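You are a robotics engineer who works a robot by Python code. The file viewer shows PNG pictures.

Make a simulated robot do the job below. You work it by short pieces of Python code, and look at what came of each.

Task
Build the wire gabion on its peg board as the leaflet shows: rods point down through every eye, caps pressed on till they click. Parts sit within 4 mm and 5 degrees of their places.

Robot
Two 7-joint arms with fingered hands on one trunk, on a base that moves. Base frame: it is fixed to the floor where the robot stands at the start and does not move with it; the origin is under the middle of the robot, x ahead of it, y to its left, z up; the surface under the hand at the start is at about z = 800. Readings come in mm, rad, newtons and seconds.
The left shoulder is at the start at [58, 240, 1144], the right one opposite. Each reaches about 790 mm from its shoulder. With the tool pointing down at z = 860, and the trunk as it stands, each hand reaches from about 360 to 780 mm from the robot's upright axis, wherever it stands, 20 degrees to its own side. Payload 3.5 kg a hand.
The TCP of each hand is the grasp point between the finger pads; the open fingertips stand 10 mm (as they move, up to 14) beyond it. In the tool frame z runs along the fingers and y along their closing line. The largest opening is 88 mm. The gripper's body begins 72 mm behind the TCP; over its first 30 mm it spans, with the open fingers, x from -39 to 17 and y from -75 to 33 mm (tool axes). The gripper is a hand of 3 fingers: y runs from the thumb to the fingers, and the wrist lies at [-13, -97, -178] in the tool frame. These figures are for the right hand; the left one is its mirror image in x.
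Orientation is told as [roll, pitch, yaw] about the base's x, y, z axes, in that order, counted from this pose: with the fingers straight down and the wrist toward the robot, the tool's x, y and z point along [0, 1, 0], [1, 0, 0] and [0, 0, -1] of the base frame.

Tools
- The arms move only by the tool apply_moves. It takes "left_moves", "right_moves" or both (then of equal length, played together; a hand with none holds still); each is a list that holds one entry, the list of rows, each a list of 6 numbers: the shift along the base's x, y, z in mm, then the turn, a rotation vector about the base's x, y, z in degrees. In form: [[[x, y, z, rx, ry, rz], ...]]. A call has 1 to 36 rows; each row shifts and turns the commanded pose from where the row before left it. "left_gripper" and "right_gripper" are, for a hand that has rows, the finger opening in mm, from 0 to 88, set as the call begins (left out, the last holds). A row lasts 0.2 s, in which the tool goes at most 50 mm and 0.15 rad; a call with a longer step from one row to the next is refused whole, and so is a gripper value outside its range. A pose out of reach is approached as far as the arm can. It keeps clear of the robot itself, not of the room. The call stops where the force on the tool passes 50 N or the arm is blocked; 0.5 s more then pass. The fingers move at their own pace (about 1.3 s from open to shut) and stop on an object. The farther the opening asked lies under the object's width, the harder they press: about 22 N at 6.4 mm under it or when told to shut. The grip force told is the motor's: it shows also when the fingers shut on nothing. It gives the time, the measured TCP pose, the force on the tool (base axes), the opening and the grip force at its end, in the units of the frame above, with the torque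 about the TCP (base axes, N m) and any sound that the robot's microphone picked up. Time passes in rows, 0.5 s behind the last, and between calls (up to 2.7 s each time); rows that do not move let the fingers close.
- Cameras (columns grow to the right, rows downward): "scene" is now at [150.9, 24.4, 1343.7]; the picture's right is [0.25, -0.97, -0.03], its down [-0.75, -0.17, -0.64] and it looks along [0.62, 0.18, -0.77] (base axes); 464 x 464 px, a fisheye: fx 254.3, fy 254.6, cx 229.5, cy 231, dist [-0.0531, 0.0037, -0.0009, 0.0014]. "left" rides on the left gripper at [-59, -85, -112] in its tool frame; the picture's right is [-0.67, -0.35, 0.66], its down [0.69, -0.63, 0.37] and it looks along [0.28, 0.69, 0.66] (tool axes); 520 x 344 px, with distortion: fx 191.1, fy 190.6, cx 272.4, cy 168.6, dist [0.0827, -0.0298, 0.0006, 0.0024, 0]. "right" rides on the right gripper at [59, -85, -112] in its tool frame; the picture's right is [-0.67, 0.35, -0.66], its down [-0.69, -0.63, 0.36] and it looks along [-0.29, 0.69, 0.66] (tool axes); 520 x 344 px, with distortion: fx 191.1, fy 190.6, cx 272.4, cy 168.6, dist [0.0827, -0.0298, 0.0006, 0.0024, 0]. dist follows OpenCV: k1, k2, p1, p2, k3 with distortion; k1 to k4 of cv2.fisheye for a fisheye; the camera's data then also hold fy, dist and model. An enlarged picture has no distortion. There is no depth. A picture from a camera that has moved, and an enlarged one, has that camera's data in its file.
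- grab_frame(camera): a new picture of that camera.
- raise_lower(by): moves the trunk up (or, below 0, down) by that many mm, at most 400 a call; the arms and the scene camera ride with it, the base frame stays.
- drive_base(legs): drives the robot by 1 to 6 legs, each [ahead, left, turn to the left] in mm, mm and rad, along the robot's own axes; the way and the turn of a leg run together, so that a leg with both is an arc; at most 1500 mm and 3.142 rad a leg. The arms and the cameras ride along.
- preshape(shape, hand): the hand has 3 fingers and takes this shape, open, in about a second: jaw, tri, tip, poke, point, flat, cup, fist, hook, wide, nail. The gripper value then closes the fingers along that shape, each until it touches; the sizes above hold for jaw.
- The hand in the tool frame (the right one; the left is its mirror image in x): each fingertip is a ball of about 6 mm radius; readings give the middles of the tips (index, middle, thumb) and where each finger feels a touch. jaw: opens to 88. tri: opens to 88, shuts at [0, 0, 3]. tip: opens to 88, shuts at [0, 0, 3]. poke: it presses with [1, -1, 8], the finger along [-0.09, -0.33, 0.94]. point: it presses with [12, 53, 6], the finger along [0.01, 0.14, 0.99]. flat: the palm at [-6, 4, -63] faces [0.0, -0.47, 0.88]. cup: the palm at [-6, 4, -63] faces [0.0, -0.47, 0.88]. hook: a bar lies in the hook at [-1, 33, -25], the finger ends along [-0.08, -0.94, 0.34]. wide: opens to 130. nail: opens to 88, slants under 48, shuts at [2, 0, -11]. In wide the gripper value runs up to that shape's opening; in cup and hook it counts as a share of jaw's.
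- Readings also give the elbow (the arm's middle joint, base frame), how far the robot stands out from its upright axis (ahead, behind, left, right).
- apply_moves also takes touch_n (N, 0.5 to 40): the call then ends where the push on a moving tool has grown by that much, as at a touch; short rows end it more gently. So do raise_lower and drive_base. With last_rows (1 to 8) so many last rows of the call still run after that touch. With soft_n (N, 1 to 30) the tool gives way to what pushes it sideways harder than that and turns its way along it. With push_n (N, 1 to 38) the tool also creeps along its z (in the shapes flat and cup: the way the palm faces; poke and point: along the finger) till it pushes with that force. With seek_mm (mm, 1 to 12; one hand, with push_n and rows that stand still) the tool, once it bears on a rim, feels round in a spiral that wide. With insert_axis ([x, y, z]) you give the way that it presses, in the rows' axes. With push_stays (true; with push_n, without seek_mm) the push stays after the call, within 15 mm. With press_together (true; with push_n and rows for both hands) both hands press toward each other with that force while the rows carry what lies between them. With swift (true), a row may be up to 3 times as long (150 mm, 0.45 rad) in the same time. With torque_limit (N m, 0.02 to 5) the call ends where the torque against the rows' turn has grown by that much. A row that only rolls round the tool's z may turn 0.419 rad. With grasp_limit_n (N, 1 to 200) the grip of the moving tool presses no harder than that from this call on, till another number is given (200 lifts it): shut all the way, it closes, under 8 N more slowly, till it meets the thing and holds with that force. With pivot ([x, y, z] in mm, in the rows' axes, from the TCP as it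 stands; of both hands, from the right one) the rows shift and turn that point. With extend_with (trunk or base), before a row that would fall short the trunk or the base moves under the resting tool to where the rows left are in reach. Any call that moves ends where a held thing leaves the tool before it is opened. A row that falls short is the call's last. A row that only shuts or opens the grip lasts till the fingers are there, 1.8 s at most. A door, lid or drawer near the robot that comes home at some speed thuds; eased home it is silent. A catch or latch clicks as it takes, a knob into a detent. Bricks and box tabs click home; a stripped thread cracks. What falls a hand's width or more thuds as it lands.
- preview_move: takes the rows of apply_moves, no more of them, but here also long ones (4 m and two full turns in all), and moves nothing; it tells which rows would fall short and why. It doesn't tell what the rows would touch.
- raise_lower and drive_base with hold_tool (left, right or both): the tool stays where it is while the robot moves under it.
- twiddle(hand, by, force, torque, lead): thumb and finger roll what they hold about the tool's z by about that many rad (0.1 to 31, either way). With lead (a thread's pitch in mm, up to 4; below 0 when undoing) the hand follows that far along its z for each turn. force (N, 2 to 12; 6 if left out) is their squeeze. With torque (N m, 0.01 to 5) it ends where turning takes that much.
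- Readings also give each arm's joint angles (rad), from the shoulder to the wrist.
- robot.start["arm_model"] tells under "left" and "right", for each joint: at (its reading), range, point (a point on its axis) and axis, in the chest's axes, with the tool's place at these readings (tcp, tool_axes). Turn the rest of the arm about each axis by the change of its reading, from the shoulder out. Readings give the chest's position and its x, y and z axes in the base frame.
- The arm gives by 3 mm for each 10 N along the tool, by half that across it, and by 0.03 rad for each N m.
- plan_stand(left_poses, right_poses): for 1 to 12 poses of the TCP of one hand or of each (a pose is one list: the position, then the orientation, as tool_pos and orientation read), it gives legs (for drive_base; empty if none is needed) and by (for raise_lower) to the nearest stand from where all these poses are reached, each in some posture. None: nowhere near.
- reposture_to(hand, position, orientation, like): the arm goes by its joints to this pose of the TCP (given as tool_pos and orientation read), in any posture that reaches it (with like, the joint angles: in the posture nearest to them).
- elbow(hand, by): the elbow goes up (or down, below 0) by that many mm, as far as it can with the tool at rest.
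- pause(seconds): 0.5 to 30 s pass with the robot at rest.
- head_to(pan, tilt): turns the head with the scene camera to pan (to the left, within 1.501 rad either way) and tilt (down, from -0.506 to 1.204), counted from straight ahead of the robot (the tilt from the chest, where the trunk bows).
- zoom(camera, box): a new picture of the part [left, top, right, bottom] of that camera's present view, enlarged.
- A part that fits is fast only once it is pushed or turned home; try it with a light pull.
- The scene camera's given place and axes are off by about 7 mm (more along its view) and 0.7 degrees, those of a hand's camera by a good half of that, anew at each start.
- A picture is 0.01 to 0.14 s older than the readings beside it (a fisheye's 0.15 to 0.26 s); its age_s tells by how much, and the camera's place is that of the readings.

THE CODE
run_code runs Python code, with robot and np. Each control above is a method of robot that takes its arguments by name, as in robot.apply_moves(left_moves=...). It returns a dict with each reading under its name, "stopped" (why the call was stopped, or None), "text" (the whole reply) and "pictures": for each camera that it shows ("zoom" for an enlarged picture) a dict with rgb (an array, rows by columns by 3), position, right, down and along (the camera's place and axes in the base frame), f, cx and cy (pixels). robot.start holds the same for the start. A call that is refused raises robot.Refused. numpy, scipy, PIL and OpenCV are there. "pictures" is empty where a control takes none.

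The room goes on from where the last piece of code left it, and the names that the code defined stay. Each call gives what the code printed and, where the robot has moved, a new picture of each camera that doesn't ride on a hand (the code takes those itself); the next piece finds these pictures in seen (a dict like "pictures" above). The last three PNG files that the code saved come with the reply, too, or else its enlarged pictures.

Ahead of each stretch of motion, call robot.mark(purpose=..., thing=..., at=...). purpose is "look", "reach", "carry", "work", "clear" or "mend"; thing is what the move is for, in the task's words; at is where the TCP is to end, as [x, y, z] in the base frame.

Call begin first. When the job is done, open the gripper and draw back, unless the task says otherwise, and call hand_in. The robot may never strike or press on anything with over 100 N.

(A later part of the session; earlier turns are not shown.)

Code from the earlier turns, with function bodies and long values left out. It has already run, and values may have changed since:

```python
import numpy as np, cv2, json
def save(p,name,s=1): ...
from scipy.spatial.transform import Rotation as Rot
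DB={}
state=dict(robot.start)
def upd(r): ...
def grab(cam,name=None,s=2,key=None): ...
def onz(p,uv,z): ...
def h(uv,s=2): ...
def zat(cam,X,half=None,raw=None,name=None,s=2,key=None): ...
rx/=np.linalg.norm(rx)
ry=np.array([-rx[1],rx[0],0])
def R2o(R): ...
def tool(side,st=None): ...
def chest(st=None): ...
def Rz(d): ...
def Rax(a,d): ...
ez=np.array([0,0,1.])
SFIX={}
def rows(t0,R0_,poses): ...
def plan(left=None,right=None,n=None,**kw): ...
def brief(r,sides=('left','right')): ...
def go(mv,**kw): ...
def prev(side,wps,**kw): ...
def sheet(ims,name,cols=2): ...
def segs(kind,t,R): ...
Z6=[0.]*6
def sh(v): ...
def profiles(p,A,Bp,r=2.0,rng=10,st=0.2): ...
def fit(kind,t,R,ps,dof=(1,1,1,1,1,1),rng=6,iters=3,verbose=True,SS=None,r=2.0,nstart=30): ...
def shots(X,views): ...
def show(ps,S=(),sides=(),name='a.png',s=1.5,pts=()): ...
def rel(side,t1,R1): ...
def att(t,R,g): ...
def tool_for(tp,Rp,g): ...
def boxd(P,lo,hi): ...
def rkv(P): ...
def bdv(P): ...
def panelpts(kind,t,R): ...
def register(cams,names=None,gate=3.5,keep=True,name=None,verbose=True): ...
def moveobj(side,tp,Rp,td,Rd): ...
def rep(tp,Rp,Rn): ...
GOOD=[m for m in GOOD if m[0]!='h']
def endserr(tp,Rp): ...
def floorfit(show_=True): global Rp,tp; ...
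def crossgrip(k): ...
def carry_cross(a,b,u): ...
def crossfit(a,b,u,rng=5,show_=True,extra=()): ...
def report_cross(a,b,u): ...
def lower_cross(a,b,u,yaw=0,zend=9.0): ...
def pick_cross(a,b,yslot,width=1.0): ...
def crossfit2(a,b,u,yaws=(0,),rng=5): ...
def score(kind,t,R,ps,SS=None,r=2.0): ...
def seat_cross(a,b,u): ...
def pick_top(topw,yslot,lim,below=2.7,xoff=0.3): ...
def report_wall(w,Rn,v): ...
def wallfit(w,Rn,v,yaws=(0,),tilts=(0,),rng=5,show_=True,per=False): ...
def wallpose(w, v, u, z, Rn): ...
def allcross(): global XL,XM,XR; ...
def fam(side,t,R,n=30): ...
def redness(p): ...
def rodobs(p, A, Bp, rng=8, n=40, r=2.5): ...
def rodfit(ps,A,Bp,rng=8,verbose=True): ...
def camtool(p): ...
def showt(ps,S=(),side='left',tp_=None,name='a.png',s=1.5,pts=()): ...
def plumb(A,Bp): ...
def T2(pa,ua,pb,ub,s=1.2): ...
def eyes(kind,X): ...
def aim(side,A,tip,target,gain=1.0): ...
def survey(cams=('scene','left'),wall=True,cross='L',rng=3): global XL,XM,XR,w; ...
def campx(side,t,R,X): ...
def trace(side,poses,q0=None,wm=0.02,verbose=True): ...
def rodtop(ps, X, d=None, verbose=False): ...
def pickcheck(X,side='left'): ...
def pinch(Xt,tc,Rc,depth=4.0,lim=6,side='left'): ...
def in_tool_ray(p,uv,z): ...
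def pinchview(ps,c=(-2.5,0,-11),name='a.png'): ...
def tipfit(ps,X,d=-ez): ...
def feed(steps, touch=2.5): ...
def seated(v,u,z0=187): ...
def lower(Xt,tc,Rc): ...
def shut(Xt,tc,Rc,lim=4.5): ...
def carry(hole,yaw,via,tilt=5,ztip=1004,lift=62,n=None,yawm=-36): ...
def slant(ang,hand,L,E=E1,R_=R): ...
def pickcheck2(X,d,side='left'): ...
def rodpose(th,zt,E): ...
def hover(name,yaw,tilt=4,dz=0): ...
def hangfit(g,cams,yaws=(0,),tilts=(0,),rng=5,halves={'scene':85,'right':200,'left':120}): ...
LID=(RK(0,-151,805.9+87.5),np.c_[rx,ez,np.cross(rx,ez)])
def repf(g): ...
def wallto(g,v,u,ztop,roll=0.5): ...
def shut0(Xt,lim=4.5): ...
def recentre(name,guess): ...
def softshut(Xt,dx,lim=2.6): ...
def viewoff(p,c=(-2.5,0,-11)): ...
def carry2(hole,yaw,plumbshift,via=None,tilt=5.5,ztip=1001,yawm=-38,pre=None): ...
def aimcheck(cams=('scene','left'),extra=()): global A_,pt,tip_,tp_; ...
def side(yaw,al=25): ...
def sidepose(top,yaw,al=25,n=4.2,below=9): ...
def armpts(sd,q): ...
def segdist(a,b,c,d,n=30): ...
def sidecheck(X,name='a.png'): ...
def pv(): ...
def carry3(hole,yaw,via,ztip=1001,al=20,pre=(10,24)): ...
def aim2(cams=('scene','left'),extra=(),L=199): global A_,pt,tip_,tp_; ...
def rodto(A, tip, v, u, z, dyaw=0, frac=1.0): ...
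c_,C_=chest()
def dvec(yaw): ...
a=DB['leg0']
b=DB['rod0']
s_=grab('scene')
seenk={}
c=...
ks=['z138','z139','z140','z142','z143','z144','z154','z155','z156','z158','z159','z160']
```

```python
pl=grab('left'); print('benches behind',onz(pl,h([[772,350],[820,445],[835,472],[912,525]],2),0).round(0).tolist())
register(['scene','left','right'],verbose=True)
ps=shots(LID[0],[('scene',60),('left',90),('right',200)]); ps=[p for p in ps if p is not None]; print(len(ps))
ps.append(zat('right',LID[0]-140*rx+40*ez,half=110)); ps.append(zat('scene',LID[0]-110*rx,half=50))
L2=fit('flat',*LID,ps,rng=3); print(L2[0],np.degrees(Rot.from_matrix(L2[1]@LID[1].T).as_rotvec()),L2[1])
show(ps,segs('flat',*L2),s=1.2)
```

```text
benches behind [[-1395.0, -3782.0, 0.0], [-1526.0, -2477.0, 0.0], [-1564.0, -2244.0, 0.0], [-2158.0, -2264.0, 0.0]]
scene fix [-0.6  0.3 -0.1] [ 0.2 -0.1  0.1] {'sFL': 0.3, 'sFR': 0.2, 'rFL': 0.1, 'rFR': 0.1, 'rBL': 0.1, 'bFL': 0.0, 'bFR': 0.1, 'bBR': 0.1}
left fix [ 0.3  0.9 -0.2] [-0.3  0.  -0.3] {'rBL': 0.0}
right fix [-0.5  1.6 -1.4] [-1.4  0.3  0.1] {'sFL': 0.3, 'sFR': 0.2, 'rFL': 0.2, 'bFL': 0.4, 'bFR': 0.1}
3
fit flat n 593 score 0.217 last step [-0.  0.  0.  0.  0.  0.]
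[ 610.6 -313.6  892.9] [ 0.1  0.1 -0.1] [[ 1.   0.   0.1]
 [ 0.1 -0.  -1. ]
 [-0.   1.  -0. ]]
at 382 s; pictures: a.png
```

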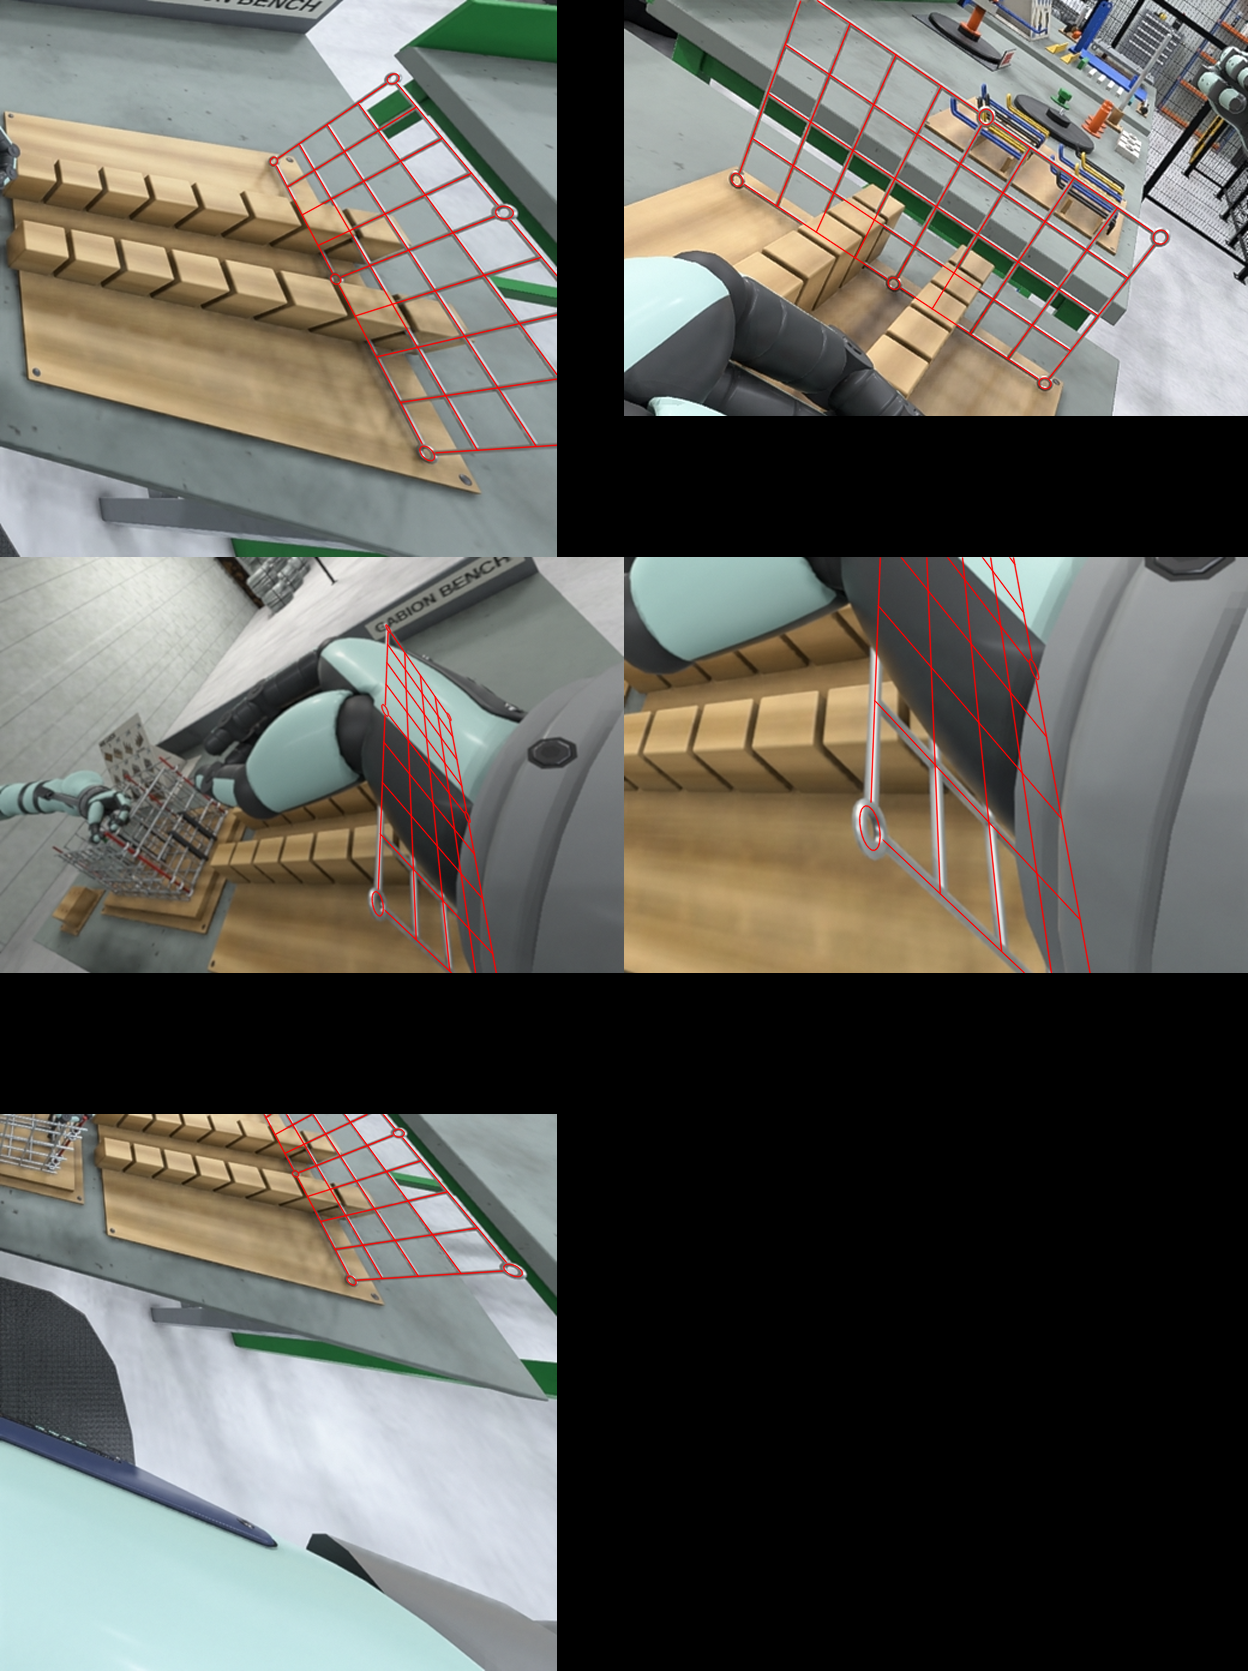

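```python
LID=L2
c0_,C0_=chest(); bx,by,bh=state['robot x, y, heading']; Qb=Rz(np.degrees(bh)); COFF=Qb.T@(c0_-[bx,by,0]); CAX=Qb.T@C0_; print(COFF,CAX)
def setstand(x,y,hd,dz=0):
    global c_,C_
    Q=Rz(hd); c_=np.array([x,y,dz])+Q@COFF; C_=Q@CAX
# lid in tool frame: columns long, up(v), normal
tl_=12; pt_=6
Rg=Rax([0,1,0],0)@np.c_[[0,1,0],[1,0,0],[0,0,-1]]
Rg=Rax([1,0,0],-tl_)@Rax([0,1,0],pt_)@Rg
cell=np.array([-140,60,0.]); GL=(np.array([-2,1,-21.])-Rg@cell,Rg); print(Rg)
tk,Rk=tool_for(*LID,GL); print(tk,np.degrees(R2o(Rk)),Rk[:,2])
far=LID[0]+LID[1]@[160,-80,0]
def pivoted(a,lift=0,back=0):
    Q=Rax(ry,a); return far+Q@(tk-far)+lift*ez-back*rx,Q@Rk
for (x,y,hd) in((92,166,5.2),(100,60,5.2),(110,-40,5.2)):
    setstand(x,y,hd); print(x,y,hd)
    P=[(tk-45*Rk[:,2],Rk),(tk,Rk),pivoted(15,10),pivoted(30,25,20),pivoted(55,50,90),pivoted(80,70,220)]
    Q=trace('right',P,verbose=False)
    for q,(tt,Rr) in zip(Q,P):
        J,t,R=armpts('right',q); print('   ',tt.round(0),q.round(2).tolist(),'el',J[3].round(0),'wr',J[5].round(0),'err',np.linalg.norm(t-tt).round(1))
c_,C_=chest()
```

```text
[  15.3   -0.4 1156.3] [[ 1.   0.   0.1]
 [ 0.   1.  -0. ]
 [-0.1  0.   1. ]]
[[ 0.   1.  -0.1]
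 [ 1.  -0.  -0.2]
 [-0.2 -0.1 -1. ]]
[ 464.1 -306.4  953. ] [84.3  1.3 17.1] [-0.3  1.  -0.1]
92 166 5.2
    [ 477. -349.  958.] [0.54, 1.45, -1.28, 0.64, -0.55, 2.45, 1.51] el [ 280. -349. 1102.] wr [ 436. -547.  966.] err 0.3
    [ 464. -306.  953.] [0.49, 1.61, -1.31, 1.05, -0.29, 2.1, 1.6] el [ 257. -360. 1144.] wr [ 424. -505.  960.] err 0.1
    [ 511. -302. 1037.] [0.7, 1.73, -1.27, 1.09, -0.36, 1.99, 2.13] el [ 261. -357. 1188.] wr [ 474. -501. 1059.] err 0.1
    [ 555. -298. 1112.] [1.0, 1.7, -1.26, 0.94, -0.64, 2.09, 2.6] el [ 285. -348. 1201.] wr [ 526. -496. 1147.] err 0.1
    [ 618. -292. 1193.] [1.55, 1.37, -1.66, 0.28, -1.32, 2.86, 2.58] el [ 386. -287. 1212.] wr [ 592. -484. 1245.] err 4.0
    [ 634. -291. 1208.] [1.65, 1.38, -1.79, 0.33, -1.32, 2.86, 2.99] el [ 384. -285. 1228.] wr [ 597. -474. 1267.] err 11.4
100 60 5.2
    [ 477. -349.  958.] [0.44, 1.71, -1.22, 1.39, -0.1, 1.75, 1.71] el [ 254. -469. 1171.] wr [ 437. -548.  965.] err 0.1
    [ 464. -306.  953.] [0.43, 1.76, -1.23, 1.6, 0.0, 1.57, 1.7] el [ 248. -469. 1185.] wr [ 424. -505.  960.] err 0.1
    [ 511. -302. 1037.] [0.58, 1.88, -1.12, 1.63, -0.08, 1.47, 2.28] el [ 244. -462. 1227.] wr [ 474. -501. 1059.] err 0.1
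    [ 555. -298. 1112.] [0.79, 1.87, -1.02, 1.51, -0.33, 1.52, 2.88] el [ 254. -459. 1232.] wr [ 526. -496. 1147.] err 0.1
    [ 618. -292. 1193.] [2.18, 1.46, -2.57, 1.03, -0.38, 2.07, 3.0] el [ 355. -394. 1294.] wr [ 620. -491. 1241.] err 1.7
    [ 634. -291. 1208.] [2.04, 1.27, -2.57, 0.69, -0.74, 2.68, 3.0] el [ 403. -360. 1280.] wr [ 660. -486. 1264.] err 2.0
110 -40 5.2
    [ 477. -349.  958.] [0.45, 1.77, -1.19, 1.8, 0.12, 1.33, 1.74] el [ 259. -568. 1189.] wr [ 437. -548.  965.] err 0.1
    [ 464. -306.  953.] [0.44, 1.76, -1.19, 1.95, 0.22, 1.16, 1.71] el [ 259. -568. 1187.] wr [ 424. -505.  960.] err 0.1
    [ 511. -302. 1037.] [0.61, 1.9, -1.07, 1.98, 0.12, 1.05, 2.36] el [ 253. -561. 1233.] wr [ 474. -501. 1059.] err 0.1
    [ 555. -298. 1112.] [1.19, 1.89, -1.37, 1.88, -0.15, 1.1, 3.0] el [ 263. -556. 1243.] wr [ 525. -497. 1142.] err 0.7
    [ 618. -292. 1193.] [2.25, 1.4, -2.57, 1.32, -0.15, 1.8, 3.0] el [ 373. -479. 1311.] wr [ 645. -495. 1220.] err 5.3
    [ 634. -291. 1208.] [2.1, 1.13, -2.57, 0.86, -0.64, 2.61, 3.0] el [ 435. -422. 1297.] wr [ 712. -482. 1253.] err 9.6
at 382 s; pictures: none, as the robot has not moved
```

```python
def lidpose(ring,az,th,roll=2):
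    # lid hanging with its working eye (160,80) at 'ring'; az: direction it faces/pushes; th: lean of its top that way
    d=dvec(az); xr=np.cross(-ez,d); long_=-ez; Rl=np.c_[long_,xr,np.cross(long_,xr)]
    Rl=Rax(d,-roll*np.sign((np.cross(d,xr))[2]))@Rl
    Rl=Rax(np.cross(ez,d),th)@Rl
    return np.array(ring,float)-Rl@[160,80,0],Rl
def toolat(ring,az,th,roll=2): return tool_for(*lidpose(ring,az,th,roll),GL)
tl,Rl=lidpose([0,0,7.6],0,20); print(tl,[(tl+Rl@np.array(x)).round(1).tolist() for x in([160,80,0],[160,-80,0],[-160,80,0])]); print(toolat([0,0,7.6],0,20))
setstand(0,0,0,-229)
for az in(90,45,0,-45,-90,-135):
    for th in(0,25):
        t,R=toolat([100,-440,7.6],az,th); w_=t+R@[-13,-97,-178]; print(az,th,'wr',w_.round(0),fam('right',t,R,n=16))
c_,C_=chest()
print('pick',fam('right',tk,Rk,n=30))
for a,l,b in((30,25,20),(55,50,120),(80,70,260)): print(a,fam('right',*pivoted(a,l,b),n=30))
```

```text
[ 55.6  74.4 160.5] [[0.0, 0.0, 7.6], [1.9, 159.9, 12.8], [109.4, -11.2, 308.1]]
(array([123.8,   9.5, 288. ]), array([[ 0.1, -0.1,  1. ],
       [-1. ,  0.1,  0.1],
       [-0.1, -1. , -0.1]]))
90 0 wr [ 100. -614.  371.] []
90 25 wr [ 100. -444.  411.] ['A m0.19 q[-0.03, 0.76, -0.99, 0.91, -1.14, 0.88, -2.81] el[29.0, -433.0, 688.0]', 'B m0.34 q[0.26, -0.06, 1.69, 0.92, 0.38, -1.88, 0.62] el[88.0, -250.0, 621.0]']
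45 0 wr [ -23. -563.  371.] []
45 25 wr [  97. -443.  411.] ['A m0.60 q[-0.2, 0.54, -0.33, 0.91, -1.28, 0.81, -2.4] el[-19.0, -389.0, 667.0]', 'B m0.75 q[0.25, 0.83, -1.69, 0.92, -2.11, -0.73, 0.21] el[92.0, -442.0, 698.0]']
0 0 wr [ -74. -440.  371.] []
0 25 wr [  96. -440.  411.] ['A m0.82 q[-0.23, 0.42, -0.08, 0.92, -0.99, 0.43, -2.04] el[-30.0, -362.0, 657.0]', 'B m0.90 q[0.09, 0.82, -1.31, 0.93, -1.6, -0.62, 0.12] el[55.0, -442.0, 695.0]']
-45 0 wr [ -23. -317.  371.] ['A m0.35 q[-0.35, 0.29, -0.42, 0.8, 0.88, 1.13, 2.65] el[-70.0, -314.0, 654.0]', 'B m0.78 q[-0.13, 0.51, -1.22, 0.82, -0.73, -1.55, 0.27] el[-17.0, -365.0, 654.0]']
-45 25 wr [  97. -437.  411.] ['A m0.36 q[0.02, -0.05, 1.13, 0.94, -2.12, 0.5, -1.47] el[29.0, -254.0, 621.0]', 'B m0.91 q[0.22, 0.83, -1.62, 0.94, -0.5, -0.88, 0.18] el[85.0, -443.0, 697.0]']
-90 0 wr [ 100. -266.  371.] ['A m0.01 q[0.55, 0.32, -2.47, 0.89, -2.86, 1.67, 2.97] el[166.0, -308.0, 647.0]', 'B m0.87 q[0.26, 0.49, -1.66, 0.9, 0.66, -1.88, 0.59] el[95.0, -355.0, 644.0]']
-90 25 wr [ 100. -436.  411.] ['B m0.91 q[0.17, 0.83, -1.48, 0.95, 0.19, -0.96, 0.22] el[74.0, -443.0, 696.0]']
-135 0 wr [ 223. -317.  371.] ['A m0.33 q[0.56, -0.07, 2.15, 0.55, 0.1, 1.13, 2.44] el[167.0, -233.0, 640.0]', 'B m0.52 q[0.37, 0.42, -1.37, 0.56, 1.19, -1.75, 0.44] el[137.0, -333.0, 645.0]']
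-135 25 wr [ 103. -437.  411.] ['A m0.17 q[0.52, 0.7, -2.37, 0.93, -2.27, 0.67, -2.83] el[156.0, -412.0, 692.0]', 'B m0.91 q[0.19, 0.83, -1.54, 0.94, 0.91, -0.99, 0.39] el[81.0, -443.0, 697.0]']
pick ['A m0.86 q[-0.02, 1.4, -0.3, 1.03, -0.71, 2.0, 1.95] el[209.0, -364.0, 1088.0]', 'B m0.67 q[0.21, 1.56, -0.86, 1.04, -2.19, -2.04, -0.05] el[237.0, -365.0, 1127.0]']
30 ['A m0.41 q[1.02, 1.71, -1.3, 0.95, -0.63, 2.09, 2.59] el[286.0, -348.0, 1202.0]', 'B m0.40 q[0.76, 1.67, -0.91, 0.94, -2.46, -2.09, 0.95] el[280.0, -352.0, 1186.0]']
55 ['B m0.00 q[1.54, 1.48, -1.61, 0.46, -1.92, -2.86, 2.02] el[360.0, -306.0, 1220.0]']
80 []
at 382 s; pictures: none, as the robot has not moved
```

```python
setstand(101,66,5.2)
tpre=tk-55*Rk[:,2]+100*ez
qB=trace('right',[(tpre,Rk)],q0=[0.2,1.7,-0.9,1.4,-1.9,-1.8,-0.05],verbose=False)[-1]
P=[(tpre,Rk),(tk-45*Rk[:,2],Rk),(tk,Rk),pivoted(15,10),pivoted(30,25,20),pivoted(55,50,110),pivoted(80,70,260),pivoted(90,50,380)]
Q=trace('right',P,q0=qB,verbose=False)
for q,(tt,Rr) in zip(Q,P):
    J,t,R=armpts('right',q); pts=panelpts('flat',*att(tt,Rr,GL)); print('   ',tt.round(0),q.round(2).tolist(),'el',J[3].round(0),'wr',J[5].round(0),'err',np.linalg.norm(t-tt).round(1),'low',pts[np.argmin(pts[:,2])].round(0))
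qa=np.array(state['right_joint angles'])
for s in np.linspace(0,1,9):
    J,tt,R_=armpts('right',qa+(qB-qa)*s); print(round(s,2),tt.round(0),'wr',J[5].round(0),'cam',(tt+R_@[59,-85,-112]).round(0))
c_,C_=chest()
t,R=tool('left'); tpk,Rpk=sidepose([430,470,1130],-110,15)
wl=[(t+[3,4,28],R),(t+[10,40,75],R),((t+tpk)/2+[25,0,50],side(-128,15)),(tpk,Rpk)]
mvl=prev('left',wl,blend=0.5,vmax=40)
```

```text
[ 480. -359. 1059.] [0.2, 1.94, -0.89, 1.47, -2.05, -1.84, -0.16] el [ 235. -454. 1239.] wr [ 440. -557. 1066.] err 0.0 low [ 786. -351.  913.]
    [ 477. -349.  958.] [0.24, 1.68, -0.96, 1.36, -2.23, -1.75, -0.29] el [ 244. -466. 1161.] wr [ 437. -548.  965.] err 0.1 low [ 783. -342.  812.]
    [ 464. -306.  953.] [0.22, 1.74, -0.98, 1.57, -2.25, -1.57, -0.47] el [ 240. -465. 1177.] wr [ 424. -505.  960.] err 0.1 low [ 770. -299.  807.]
    [ 511. -302. 1037.] [0.36, 1.88, -0.89, 1.6, -2.37, -1.49, 0.01] el [ 242. -457. 1224.] wr [ 474. -501. 1059.] err 0.1 low [ 770. -299.  817.]
    [ 555. -298. 1112.] [0.59, 1.86, -0.81, 1.49, -2.59, -1.54, 0.65] el [ 253. -454. 1227.] wr [ 526. -496. 1147.] err 0.1 low [ 750. -301.  832.]
    [ 599. -294. 1193.] [1.13, 1.68, -0.93, 1.19, -2.76, -1.93, 1.61] el [ 307. -441. 1216.] wr [ 589. -490. 1244.] err 0.1 low [ 661. -309.  857.]
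    [ 594. -295. 1208.] [1.35, 1.62, -1.1, 1.07, -2.57, -2.31, 2.25] el [ 330. -428. 1223.] wr [ 608. -488. 1266.] err 0.1 low [ 510. -323.  877.]
    [ 529. -300. 1168.] [1.21, 1.83, -1.21, 1.37, -2.52, -2.21, 2.17] el [ 271. -447. 1239.] wr [ 554. -493. 1226.] err 0.1 low [ 551. -319.  857.]
0.0 [ 466. -412. 1086.] wr [ 386. -598. 1074.] cam [ 391. -531. 1146.]
0.12 [ 437. -429.  961.] wr [ 393. -593. 1072.] cam [ 372. -497. 1081.]
0.25 [ 424. -516.  882.] wr [ 401. -588. 1071.] cam [ 350. -524. 1016.]
0.38 [ 457. -620.  876.] wr [ 408. -583. 1070.] cam [ 356. -593.  987.]
0.5 [ 529. -675.  932.] wr [ 415. -578. 1068.] cam [ 400. -655. 1010.]
0.62 [ 603. -644. 1011.] wr [ 422. -573. 1067.] cam [ 462. -662. 1066.]
0.75 [ 630. -543. 1071.] wr [ 428. -568. 1067.] cam [ 500. -608. 1119.]
0.88 [ 584. -427. 1085.] wr [ 434. -562. 1066.] cam [ 487. -530. 1142.]
1.0 [ 480. -359. 1058.] wr [ 440. -557. 1066.] cam [ 432. -484. 1130.]
12 every row is in reach
left fingertips at the last pose, as now bent (base frame): [[444.0, 469.0, 1121.0], [443.0, 507.0, 1121.0], [423.0, 477.0, 1121.0]]
at 382 s; pictures: scene
```

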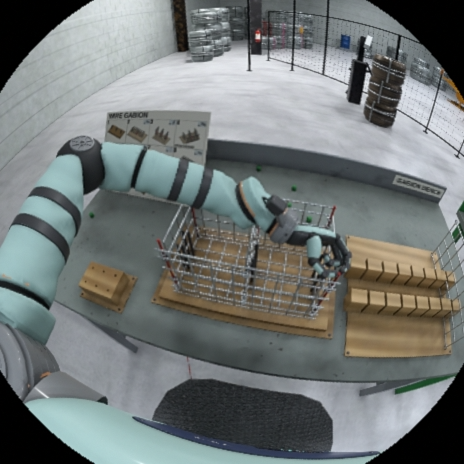

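```python
robot.mark(purpose='clear',thing='front-right rod',at=[float(x) for x in tpk])
r=go(mvl)
robot.mark(purpose='mend',thing='lid, as a tool to fetch the fallen rod',at=[float(x) for x in tk])
r=upd(robot.drive_base(legs=[[0,-100,0]])); brief(r); state['stand']=2; print(state['robot x, y, heading'],state['stands out'])
print(SFIX); print(GOOD)
register(['scene','left','right'],verbose=True)
```

```text
stopped: None clock 384.7
left [431.3, 465.6, 1115.3] [-75.17, -0.4, -20.23] F [0.0, 0.0, 0.5] M [-0.02, 0.01, -0.04] w 13.9 g 0.0 q [1.655, 1.983, -1.78, 2.032, -0.166, 1.171, 2.377] elb [129.6, 697.9, 1242.5]
  > left joints allow a turn about the tool's z of: [2.269, -0.349]
stopped: None clock 386.5
left [439.5, 364.9, 1116.5] [-75.11, -0.46, -20.17] F [0.0, -0.6, -0.7] M [0.01, 0.0, 0.02] w 13.9 g 0.0 q [1.655, 1.984, -1.78, 2.032, -0.169, 1.175, 2.375] elb [138.5, 596.6, 1245.1]
right [468.8, -410.7, 1083.1] [89.61, 0.17, 5.21] F [0.5, -0.2, 0.6] M [-0.02, 0.03, 0.02] w 7.6 g 0.0 q [0.332, 2.054, -1.225, 1.443, 0.108, 2.033, 1.682] elb [226.6, -443.9, 1257.1]
[102.7, 67.3, 0.097] [426.0, 249.0, 591.0, 734.0]
{0: array([-0.3, -0.8, -0. ])}
['sFL', 'sFR', 'sBL', 'sBR', 'rFL', 'rFR', 'rBL', 'bFL', 'bFR', 'bBR']
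scene fix [ 1.2  0.7 -0.4] [ 0.5 -2.6  0.3] {'sFL': 0.0, 'sFR': 0.2, 'sBL': 0.3, 'sBR': 0.2, 'rFL': 0.1, 'rFR': 0.1, 'rBL': 0.3, 'bFL': 0.1, 'bFR': 0.1, 'bBR': 0.1}
left fix [-1.7  1.4 -1. ] [-0.6 -0.4  0.2] {'sFR': 0.3, 'rFL': 0.2}
right fix [-1.2  1.4 -0.5] [-0.5 -1.5 -1. ] {'sFL': 0.2, 'sFR': 0.4, 'rFL': 0.5}
at 386 s; pictures: scene, 4780_zoom.png, 4781_zoom.png, 4782_zoom.png
```

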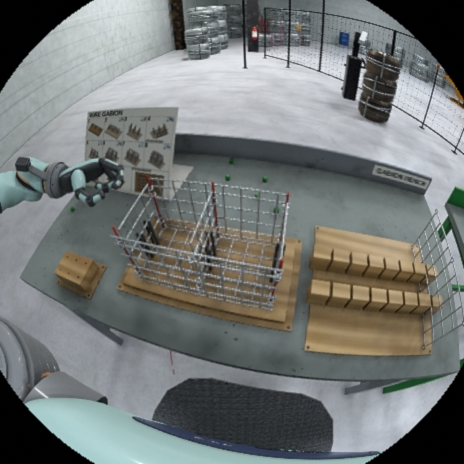

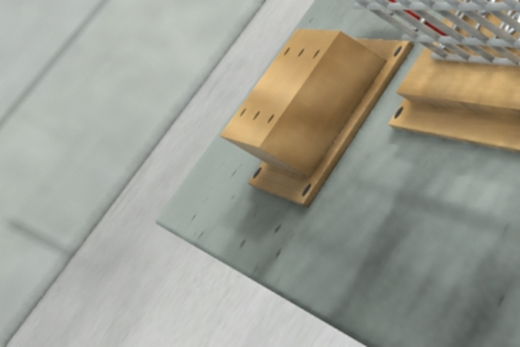

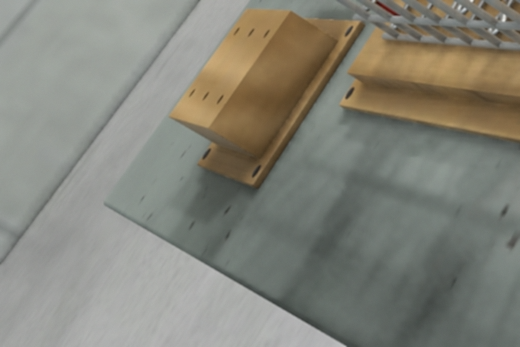

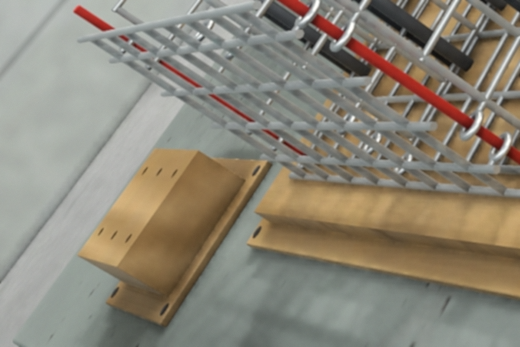

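```python
a=zat('scene',[361,517,2.5],half=23,key='rod1'); save(a,'a.png',2)
def redends(p,z=2.5):
    m=redness(p)>0.2; n,lab,st,ce=cv2.connectedComponentsWithStats(m.astype(np.uint8)); i=1+np.argmax(st[1:,4]); yy,xx=np.nonzero(lab==i)
    X=onz(p,np.c_[xx,yy].astype(float),z); c=X.mean(0); u=np.linalg.svd(X-c,full_matrices=False)[2][0]; s=(X-c)@u
    return c+u*s.min(),c+u*s.max()
e1,e2=redends(a); print(e1,e2,np.linalg.norm(e1-e2))
c_,C_=chest(); tpre=tk-55*Rk[:,2]+140*ez
qB=trace('right',[(tpre,Rk)],q0=[0.2,1.9,-0.9,1.4,-2.0,-1.8,-0.1],verbose=True)[-1]
try:
    r=upd(robot.reposture_to(hand='right',position=[float(x) for x in tpre],orientation=[float(x) for x in R2o(Rk)],like=[float(x) for x in qB])); brief(r,['right'])
except robot.Refused as e: print('refused',e)
```

```text
[400.8 540.9   2.5] [278.5 468.7   2.5] 141.99642168003766
[ 480. -359. 1099.] [84.  1. 17.] [0.24, 2.07, -0.92, 1.51, -1.94, -1.91, -0.09] err 0.000 [ 232. -441. 1266.]
stopped: None clock 390.6
right [480.6, -357.2, 1099.7] [84.34, 1.26, 17.19] F [0.0, 0.2, 0.0] M [0.0, 0.03, 0.0] w 7.6 g 0.1 q [0.258, 2.075, -0.944, 1.504, -1.925, -1.929, -0.08] elb [230.7, -438.9, 1266.6]
at 391 s; pictures: scene, a.png
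```

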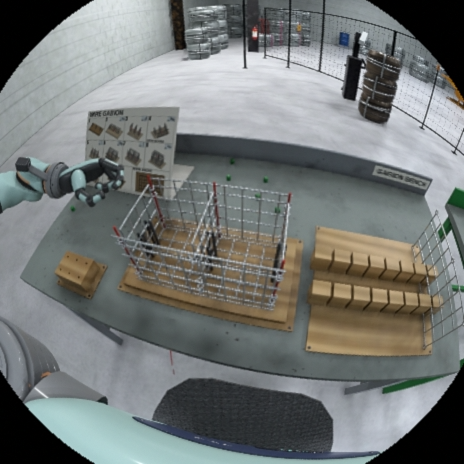

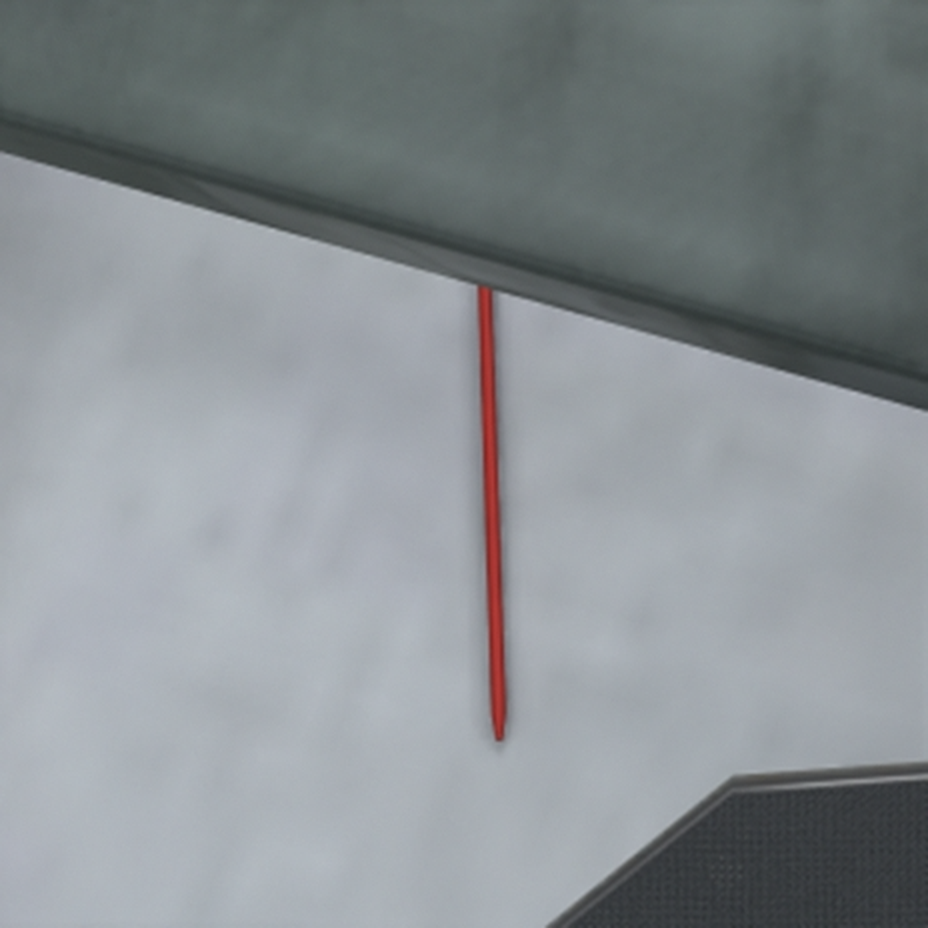

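```python
robot.mark(purpose='reach',thing='lid',at=[float(x) for x in tk])
off=np.array([0,1.0,0])
mv=plan(right=[(tk+off-52*Rk[:,2]+25*ez,Rk),(tk+off-40*Rk[:,2],Rk)],blend=0.4,vmax=38); mv['right_moves'][0]+=[Z6]
r=go(mv,right_gripper=50,grasp_limit_n=200)
register(['scene','left','right'],verbose=False)
cc=LID[0]+LID[1]@cell
ps=shots(cc,[('scene',30),('left',45),('right',110)])
L3=fit('flat',*LID,ps+shots(LID[0],[('scene',70),('right',200)]),rng=3); print(L3[0]-LID[0])
tc,Rc=camtool(ps[2]); t,R=tool('right'); cc=L3[0]+L3[1]@cell
print('cell in tool: cam',Rc.T@(cc-tc),'reading',R.T@(cc-t),state['right_fingertips'])
showt(ps,segs('flat',*L3),'right',s=1.3)
```

```text
stopped: None clock 392.5
right [474.1, -345.6, 955.1] [84.34, 1.38, 17.19] F [-0.3, 0.2, -0.2] M [-0.03, -0.01, 0.01] w 48.5 g 0.1 q [0.22, 1.726, -0.951, 1.401, -2.197, -1.754, -0.311] elb [243.4, -462.4, 1165.5]
  > right joints allow a turn about the tool's z of: [1.047, -1.047]
fit flat n 540 score 0.239 last step [ 0.  0. -0. -0.  0. -0.]
[ 0.   0.2 -0.2]
cell in tool: cam [-1.4  3.4 19. ] reading [-0.5  2.9 19.6] [[5.3, 30.8, 3.2], [-10.0, 31.2, 3.0], [-0.3, -31.8, 2.0]]
at 393 s; pictures: scene, a.png
```

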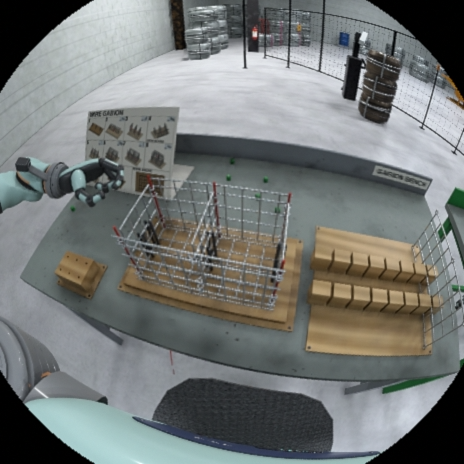

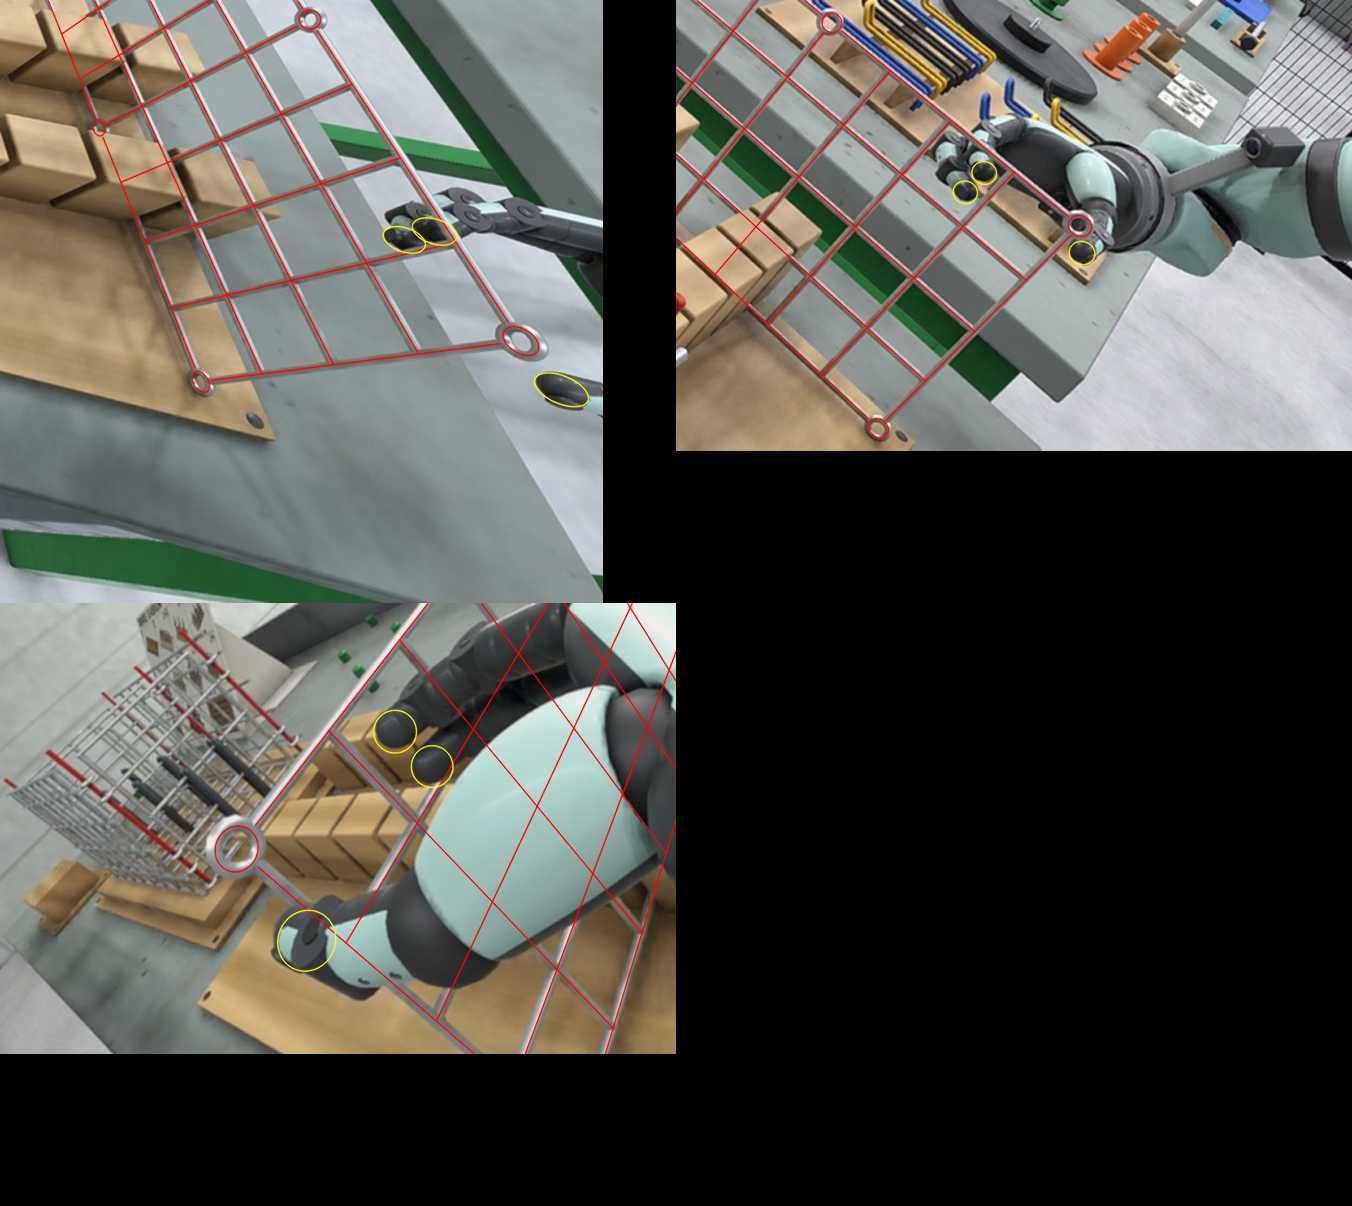

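```python
LID=L3; t,R=tool('right')
rw=[sh(R@[0.6,1.4,4]),sh(R@[0.4,1.0,5])]+[sh(R@[0,0,5.2])]*6
r=go({'right_moves':[rw]},touch_n=3)
if not r['stopped']:
    r=go({'right_moves':[[Z6,Z6,Z6]]},right_gripper=0,grasp_limit_n=10); print(state['right_fingertips'])
def lidfit(guess,views,rng=3,reg=True):
    if reg: register(sorted(set(c for c,_ in views)),verbose=False)
    ps=[p for p in shots(guess[0],views) if p is not None]; L=fit('flat',*guess,ps,rng=rng); return L,ps
def lidtool(L):
    p=grab('right'); tc,Rc=camtool(p); t,R=tool('right'); G=(Rc.T@(L[0]-tc),Rc.T@L[1])
    print('cell in tool',G[0]+G[1]@cell,'rot vs plan',np.degrees(Rot.from_matrix(G[1]@Rg.T).as_rotvec()).round(1)); return G
L3,ps=lidfit(LID,[('scene',70),('left',80),('right',200)]); print(L3[0]-LID[0],np.degrees(Rot.from_matrix(L3[1]@LID[1].T).as_rotvec())); G3=lidtool(L3)
showt(shots(cc,[('left',25),('right',110)])+ps[:2],segs('flat',*L3),'right',s=1.3)
```

```text
stopped: None clock 394.7
right [466.3, -305.2, 951.4] [84.34, 1.38, 17.19] F [-0.9, -0.3, 0.6] M [-0.01, -0.03, -0.02] w 48.5 g 0.2 q [0.197, 1.77, -0.955, 1.581, -2.227, -1.593, -0.461] elb [242.1, -459.7, 1179.2]
  > right joints allow a turn about the tool's z of: [1.047, -1.396]
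stopped: None clock 396.8
right [466.2, -305.4, 951.4] [84.34, 1.38, 17.19] F [-0.7, -0.3, -0.6] M [0.01, 0.0, -0.01] w 17.9 g 10.2 q [0.197, 1.77, -0.955, 1.581, -2.227, -1.593, -0.461] elb [242.1, -459.7, 1179.2]
  > left_mean force: [-0.08, -0.12, 0.03]
  > right_mean force: [0.08, -0.12, -0.03]
  > right_touch: [[7.1, 20.5, -24.4], -, [0.5, -22.9, -17.1]]
  > right joints allow a turn about the tool's z of: [1.047, -1.396]
[[4.9, 12.6, 2.8], [-9.3, 4.8, 3.1], [0.3, -22.1, 2.2]]
fit flat n 428 score 0.226 last step [ 0. -0. -0. -0. -0.  0.]
[-0.4 -0.1  0.2] [ 0.2  0.1 -0. ]
cell in tool [ -1.6  -0.8 -21.5] rot vs plan [-0.1  0.1 -0.2]
at 397 s; pictures: scene, a.png
```

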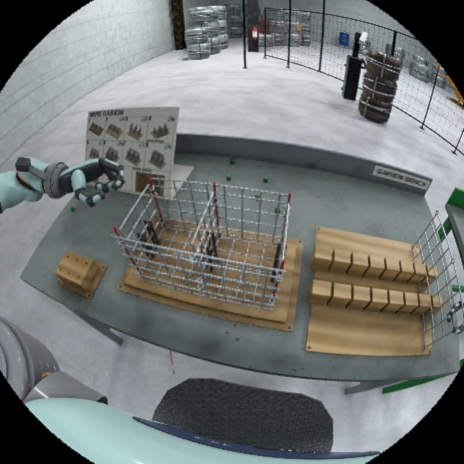

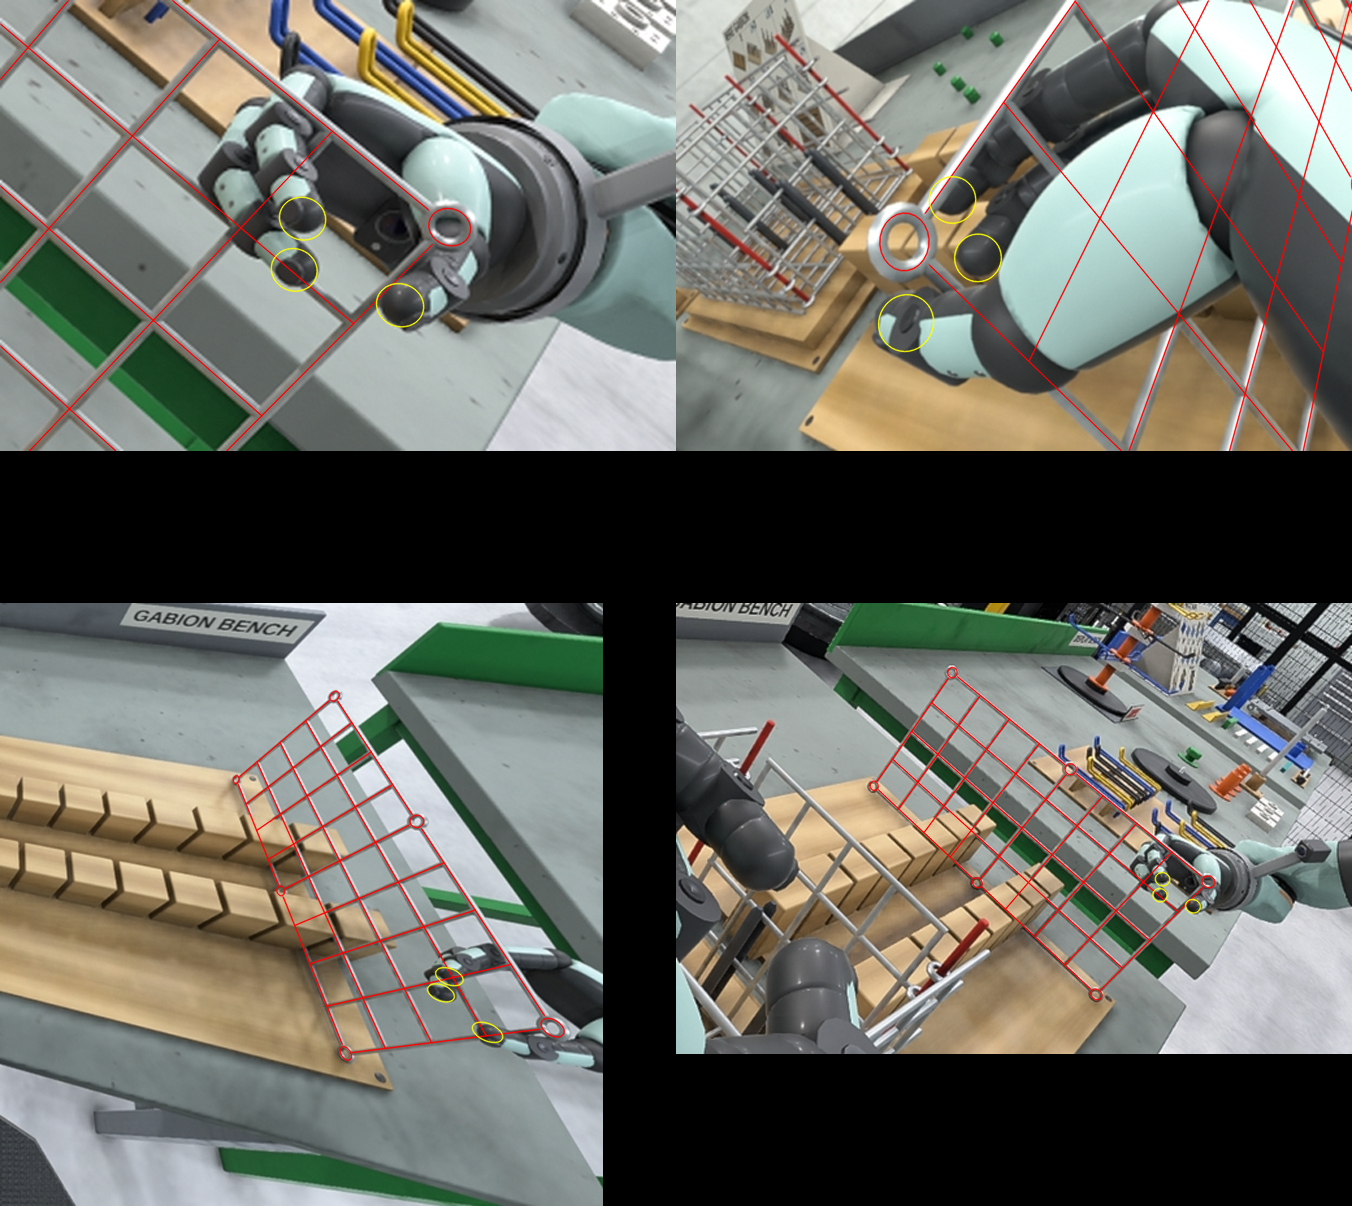

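```python
robot.mark(purpose='mend',thing='lid, as a tool to fetch the fallen rod',at=[530,-300,1170])
r=go({'right_moves':[[Z6,Z6]]},grasp_limit_n=200); print(state['right_fingertips'])
t,R=tool('right'); far=LID[0]+LID[1]@[160,-80,0]
poses=[(far+Rax(ry,a)@(t-far)+l*ez,Rax(ry,a)@R) for a,l in((0.7,0.5),(2,1),(4,2),(6.5,3),(9,4),(11,5),(12,6))]
r=go({'right_moves':[rows(t,R,poses)+[Z6,Z6]]}); print(state['right_fingertips'])
L3,ps=lidfit(att(*tool('right'),G3),[('scene',75),('left',90),('right',200)],rng=6); G3=lidtool(L3); print('far corner',L3[0]+L3[1]@[160,-80,0]-far)
showt(shots(tool('right')[0],[('left',25),('right',110)])+ps[:2],segs('flat',*L3),'right',s=1.3)
```

```text
stopped: None clock 397.6
right [465.6, -305.9, 953.2] [84.17, 1.38, 17.42] F [-1.7, 0.7, 2.1] M [-0.05, 0.0, 0.18] w 14.9 g 22.0 q [0.197, 1.772, -0.955, 1.585, -2.227, -1.592, -0.463] elb [240.6, -462.0, 1178.1]
  > left_mean force: [-0.16, -0.12, 0.24]
  > right_mean force: [-0.99, 0.69, 1.15]
  > right_touch: [[4.4, 22.3, -28.1], [-8.7, 21.9, -25.2], [0.4, -20.5, -18.5]]
  > right joints allow a turn about the tool's z of: [1.047, -1.396]
[[3.3, 8.0, 1.0], [-9.6, -0.1, -0.3], [0.2, -15.2, 0.9]]
stopped: None clock 399.5
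right [501.2, -301.9, 1017.9] [86.69, 13.18, 17.19] F [0.0, -0.1, -2.7] M [0.04, 0.15, 0.11] w 14.4 g 22.0 q [0.29, 1.902, -0.887, 1.621, -2.292, -1.522, -0.103] elb [242.7, -451.0, 1219.0]
  > left_mean force: [0.03, -0.17, 0.0]
  > right_mean force: [0.04, 0.21, -2.79]
  > right_touch: [[5.9, 21.7, -28.4], [-8.9, 21.7, -27.4], [0.1, -20.8, -19.0]]
  > right joints allow a turn about the tool's z of: [0.873, -1.745]
[[3.3, 8.0, 1.0], [-9.6, -0.1, -0.3], [0.2, -15.2, 0.9]]
fit flat n 424 score 0.271 last step [-0.  0. -0.  0. -0. -0.]
cell in tool [ -2.7   0.5 -24.9] rot vs plan [-0.3  2.7  0.3]
far corner [-2.  -1.1  1. ]
at 400 s; pictures: scene, a.png
```

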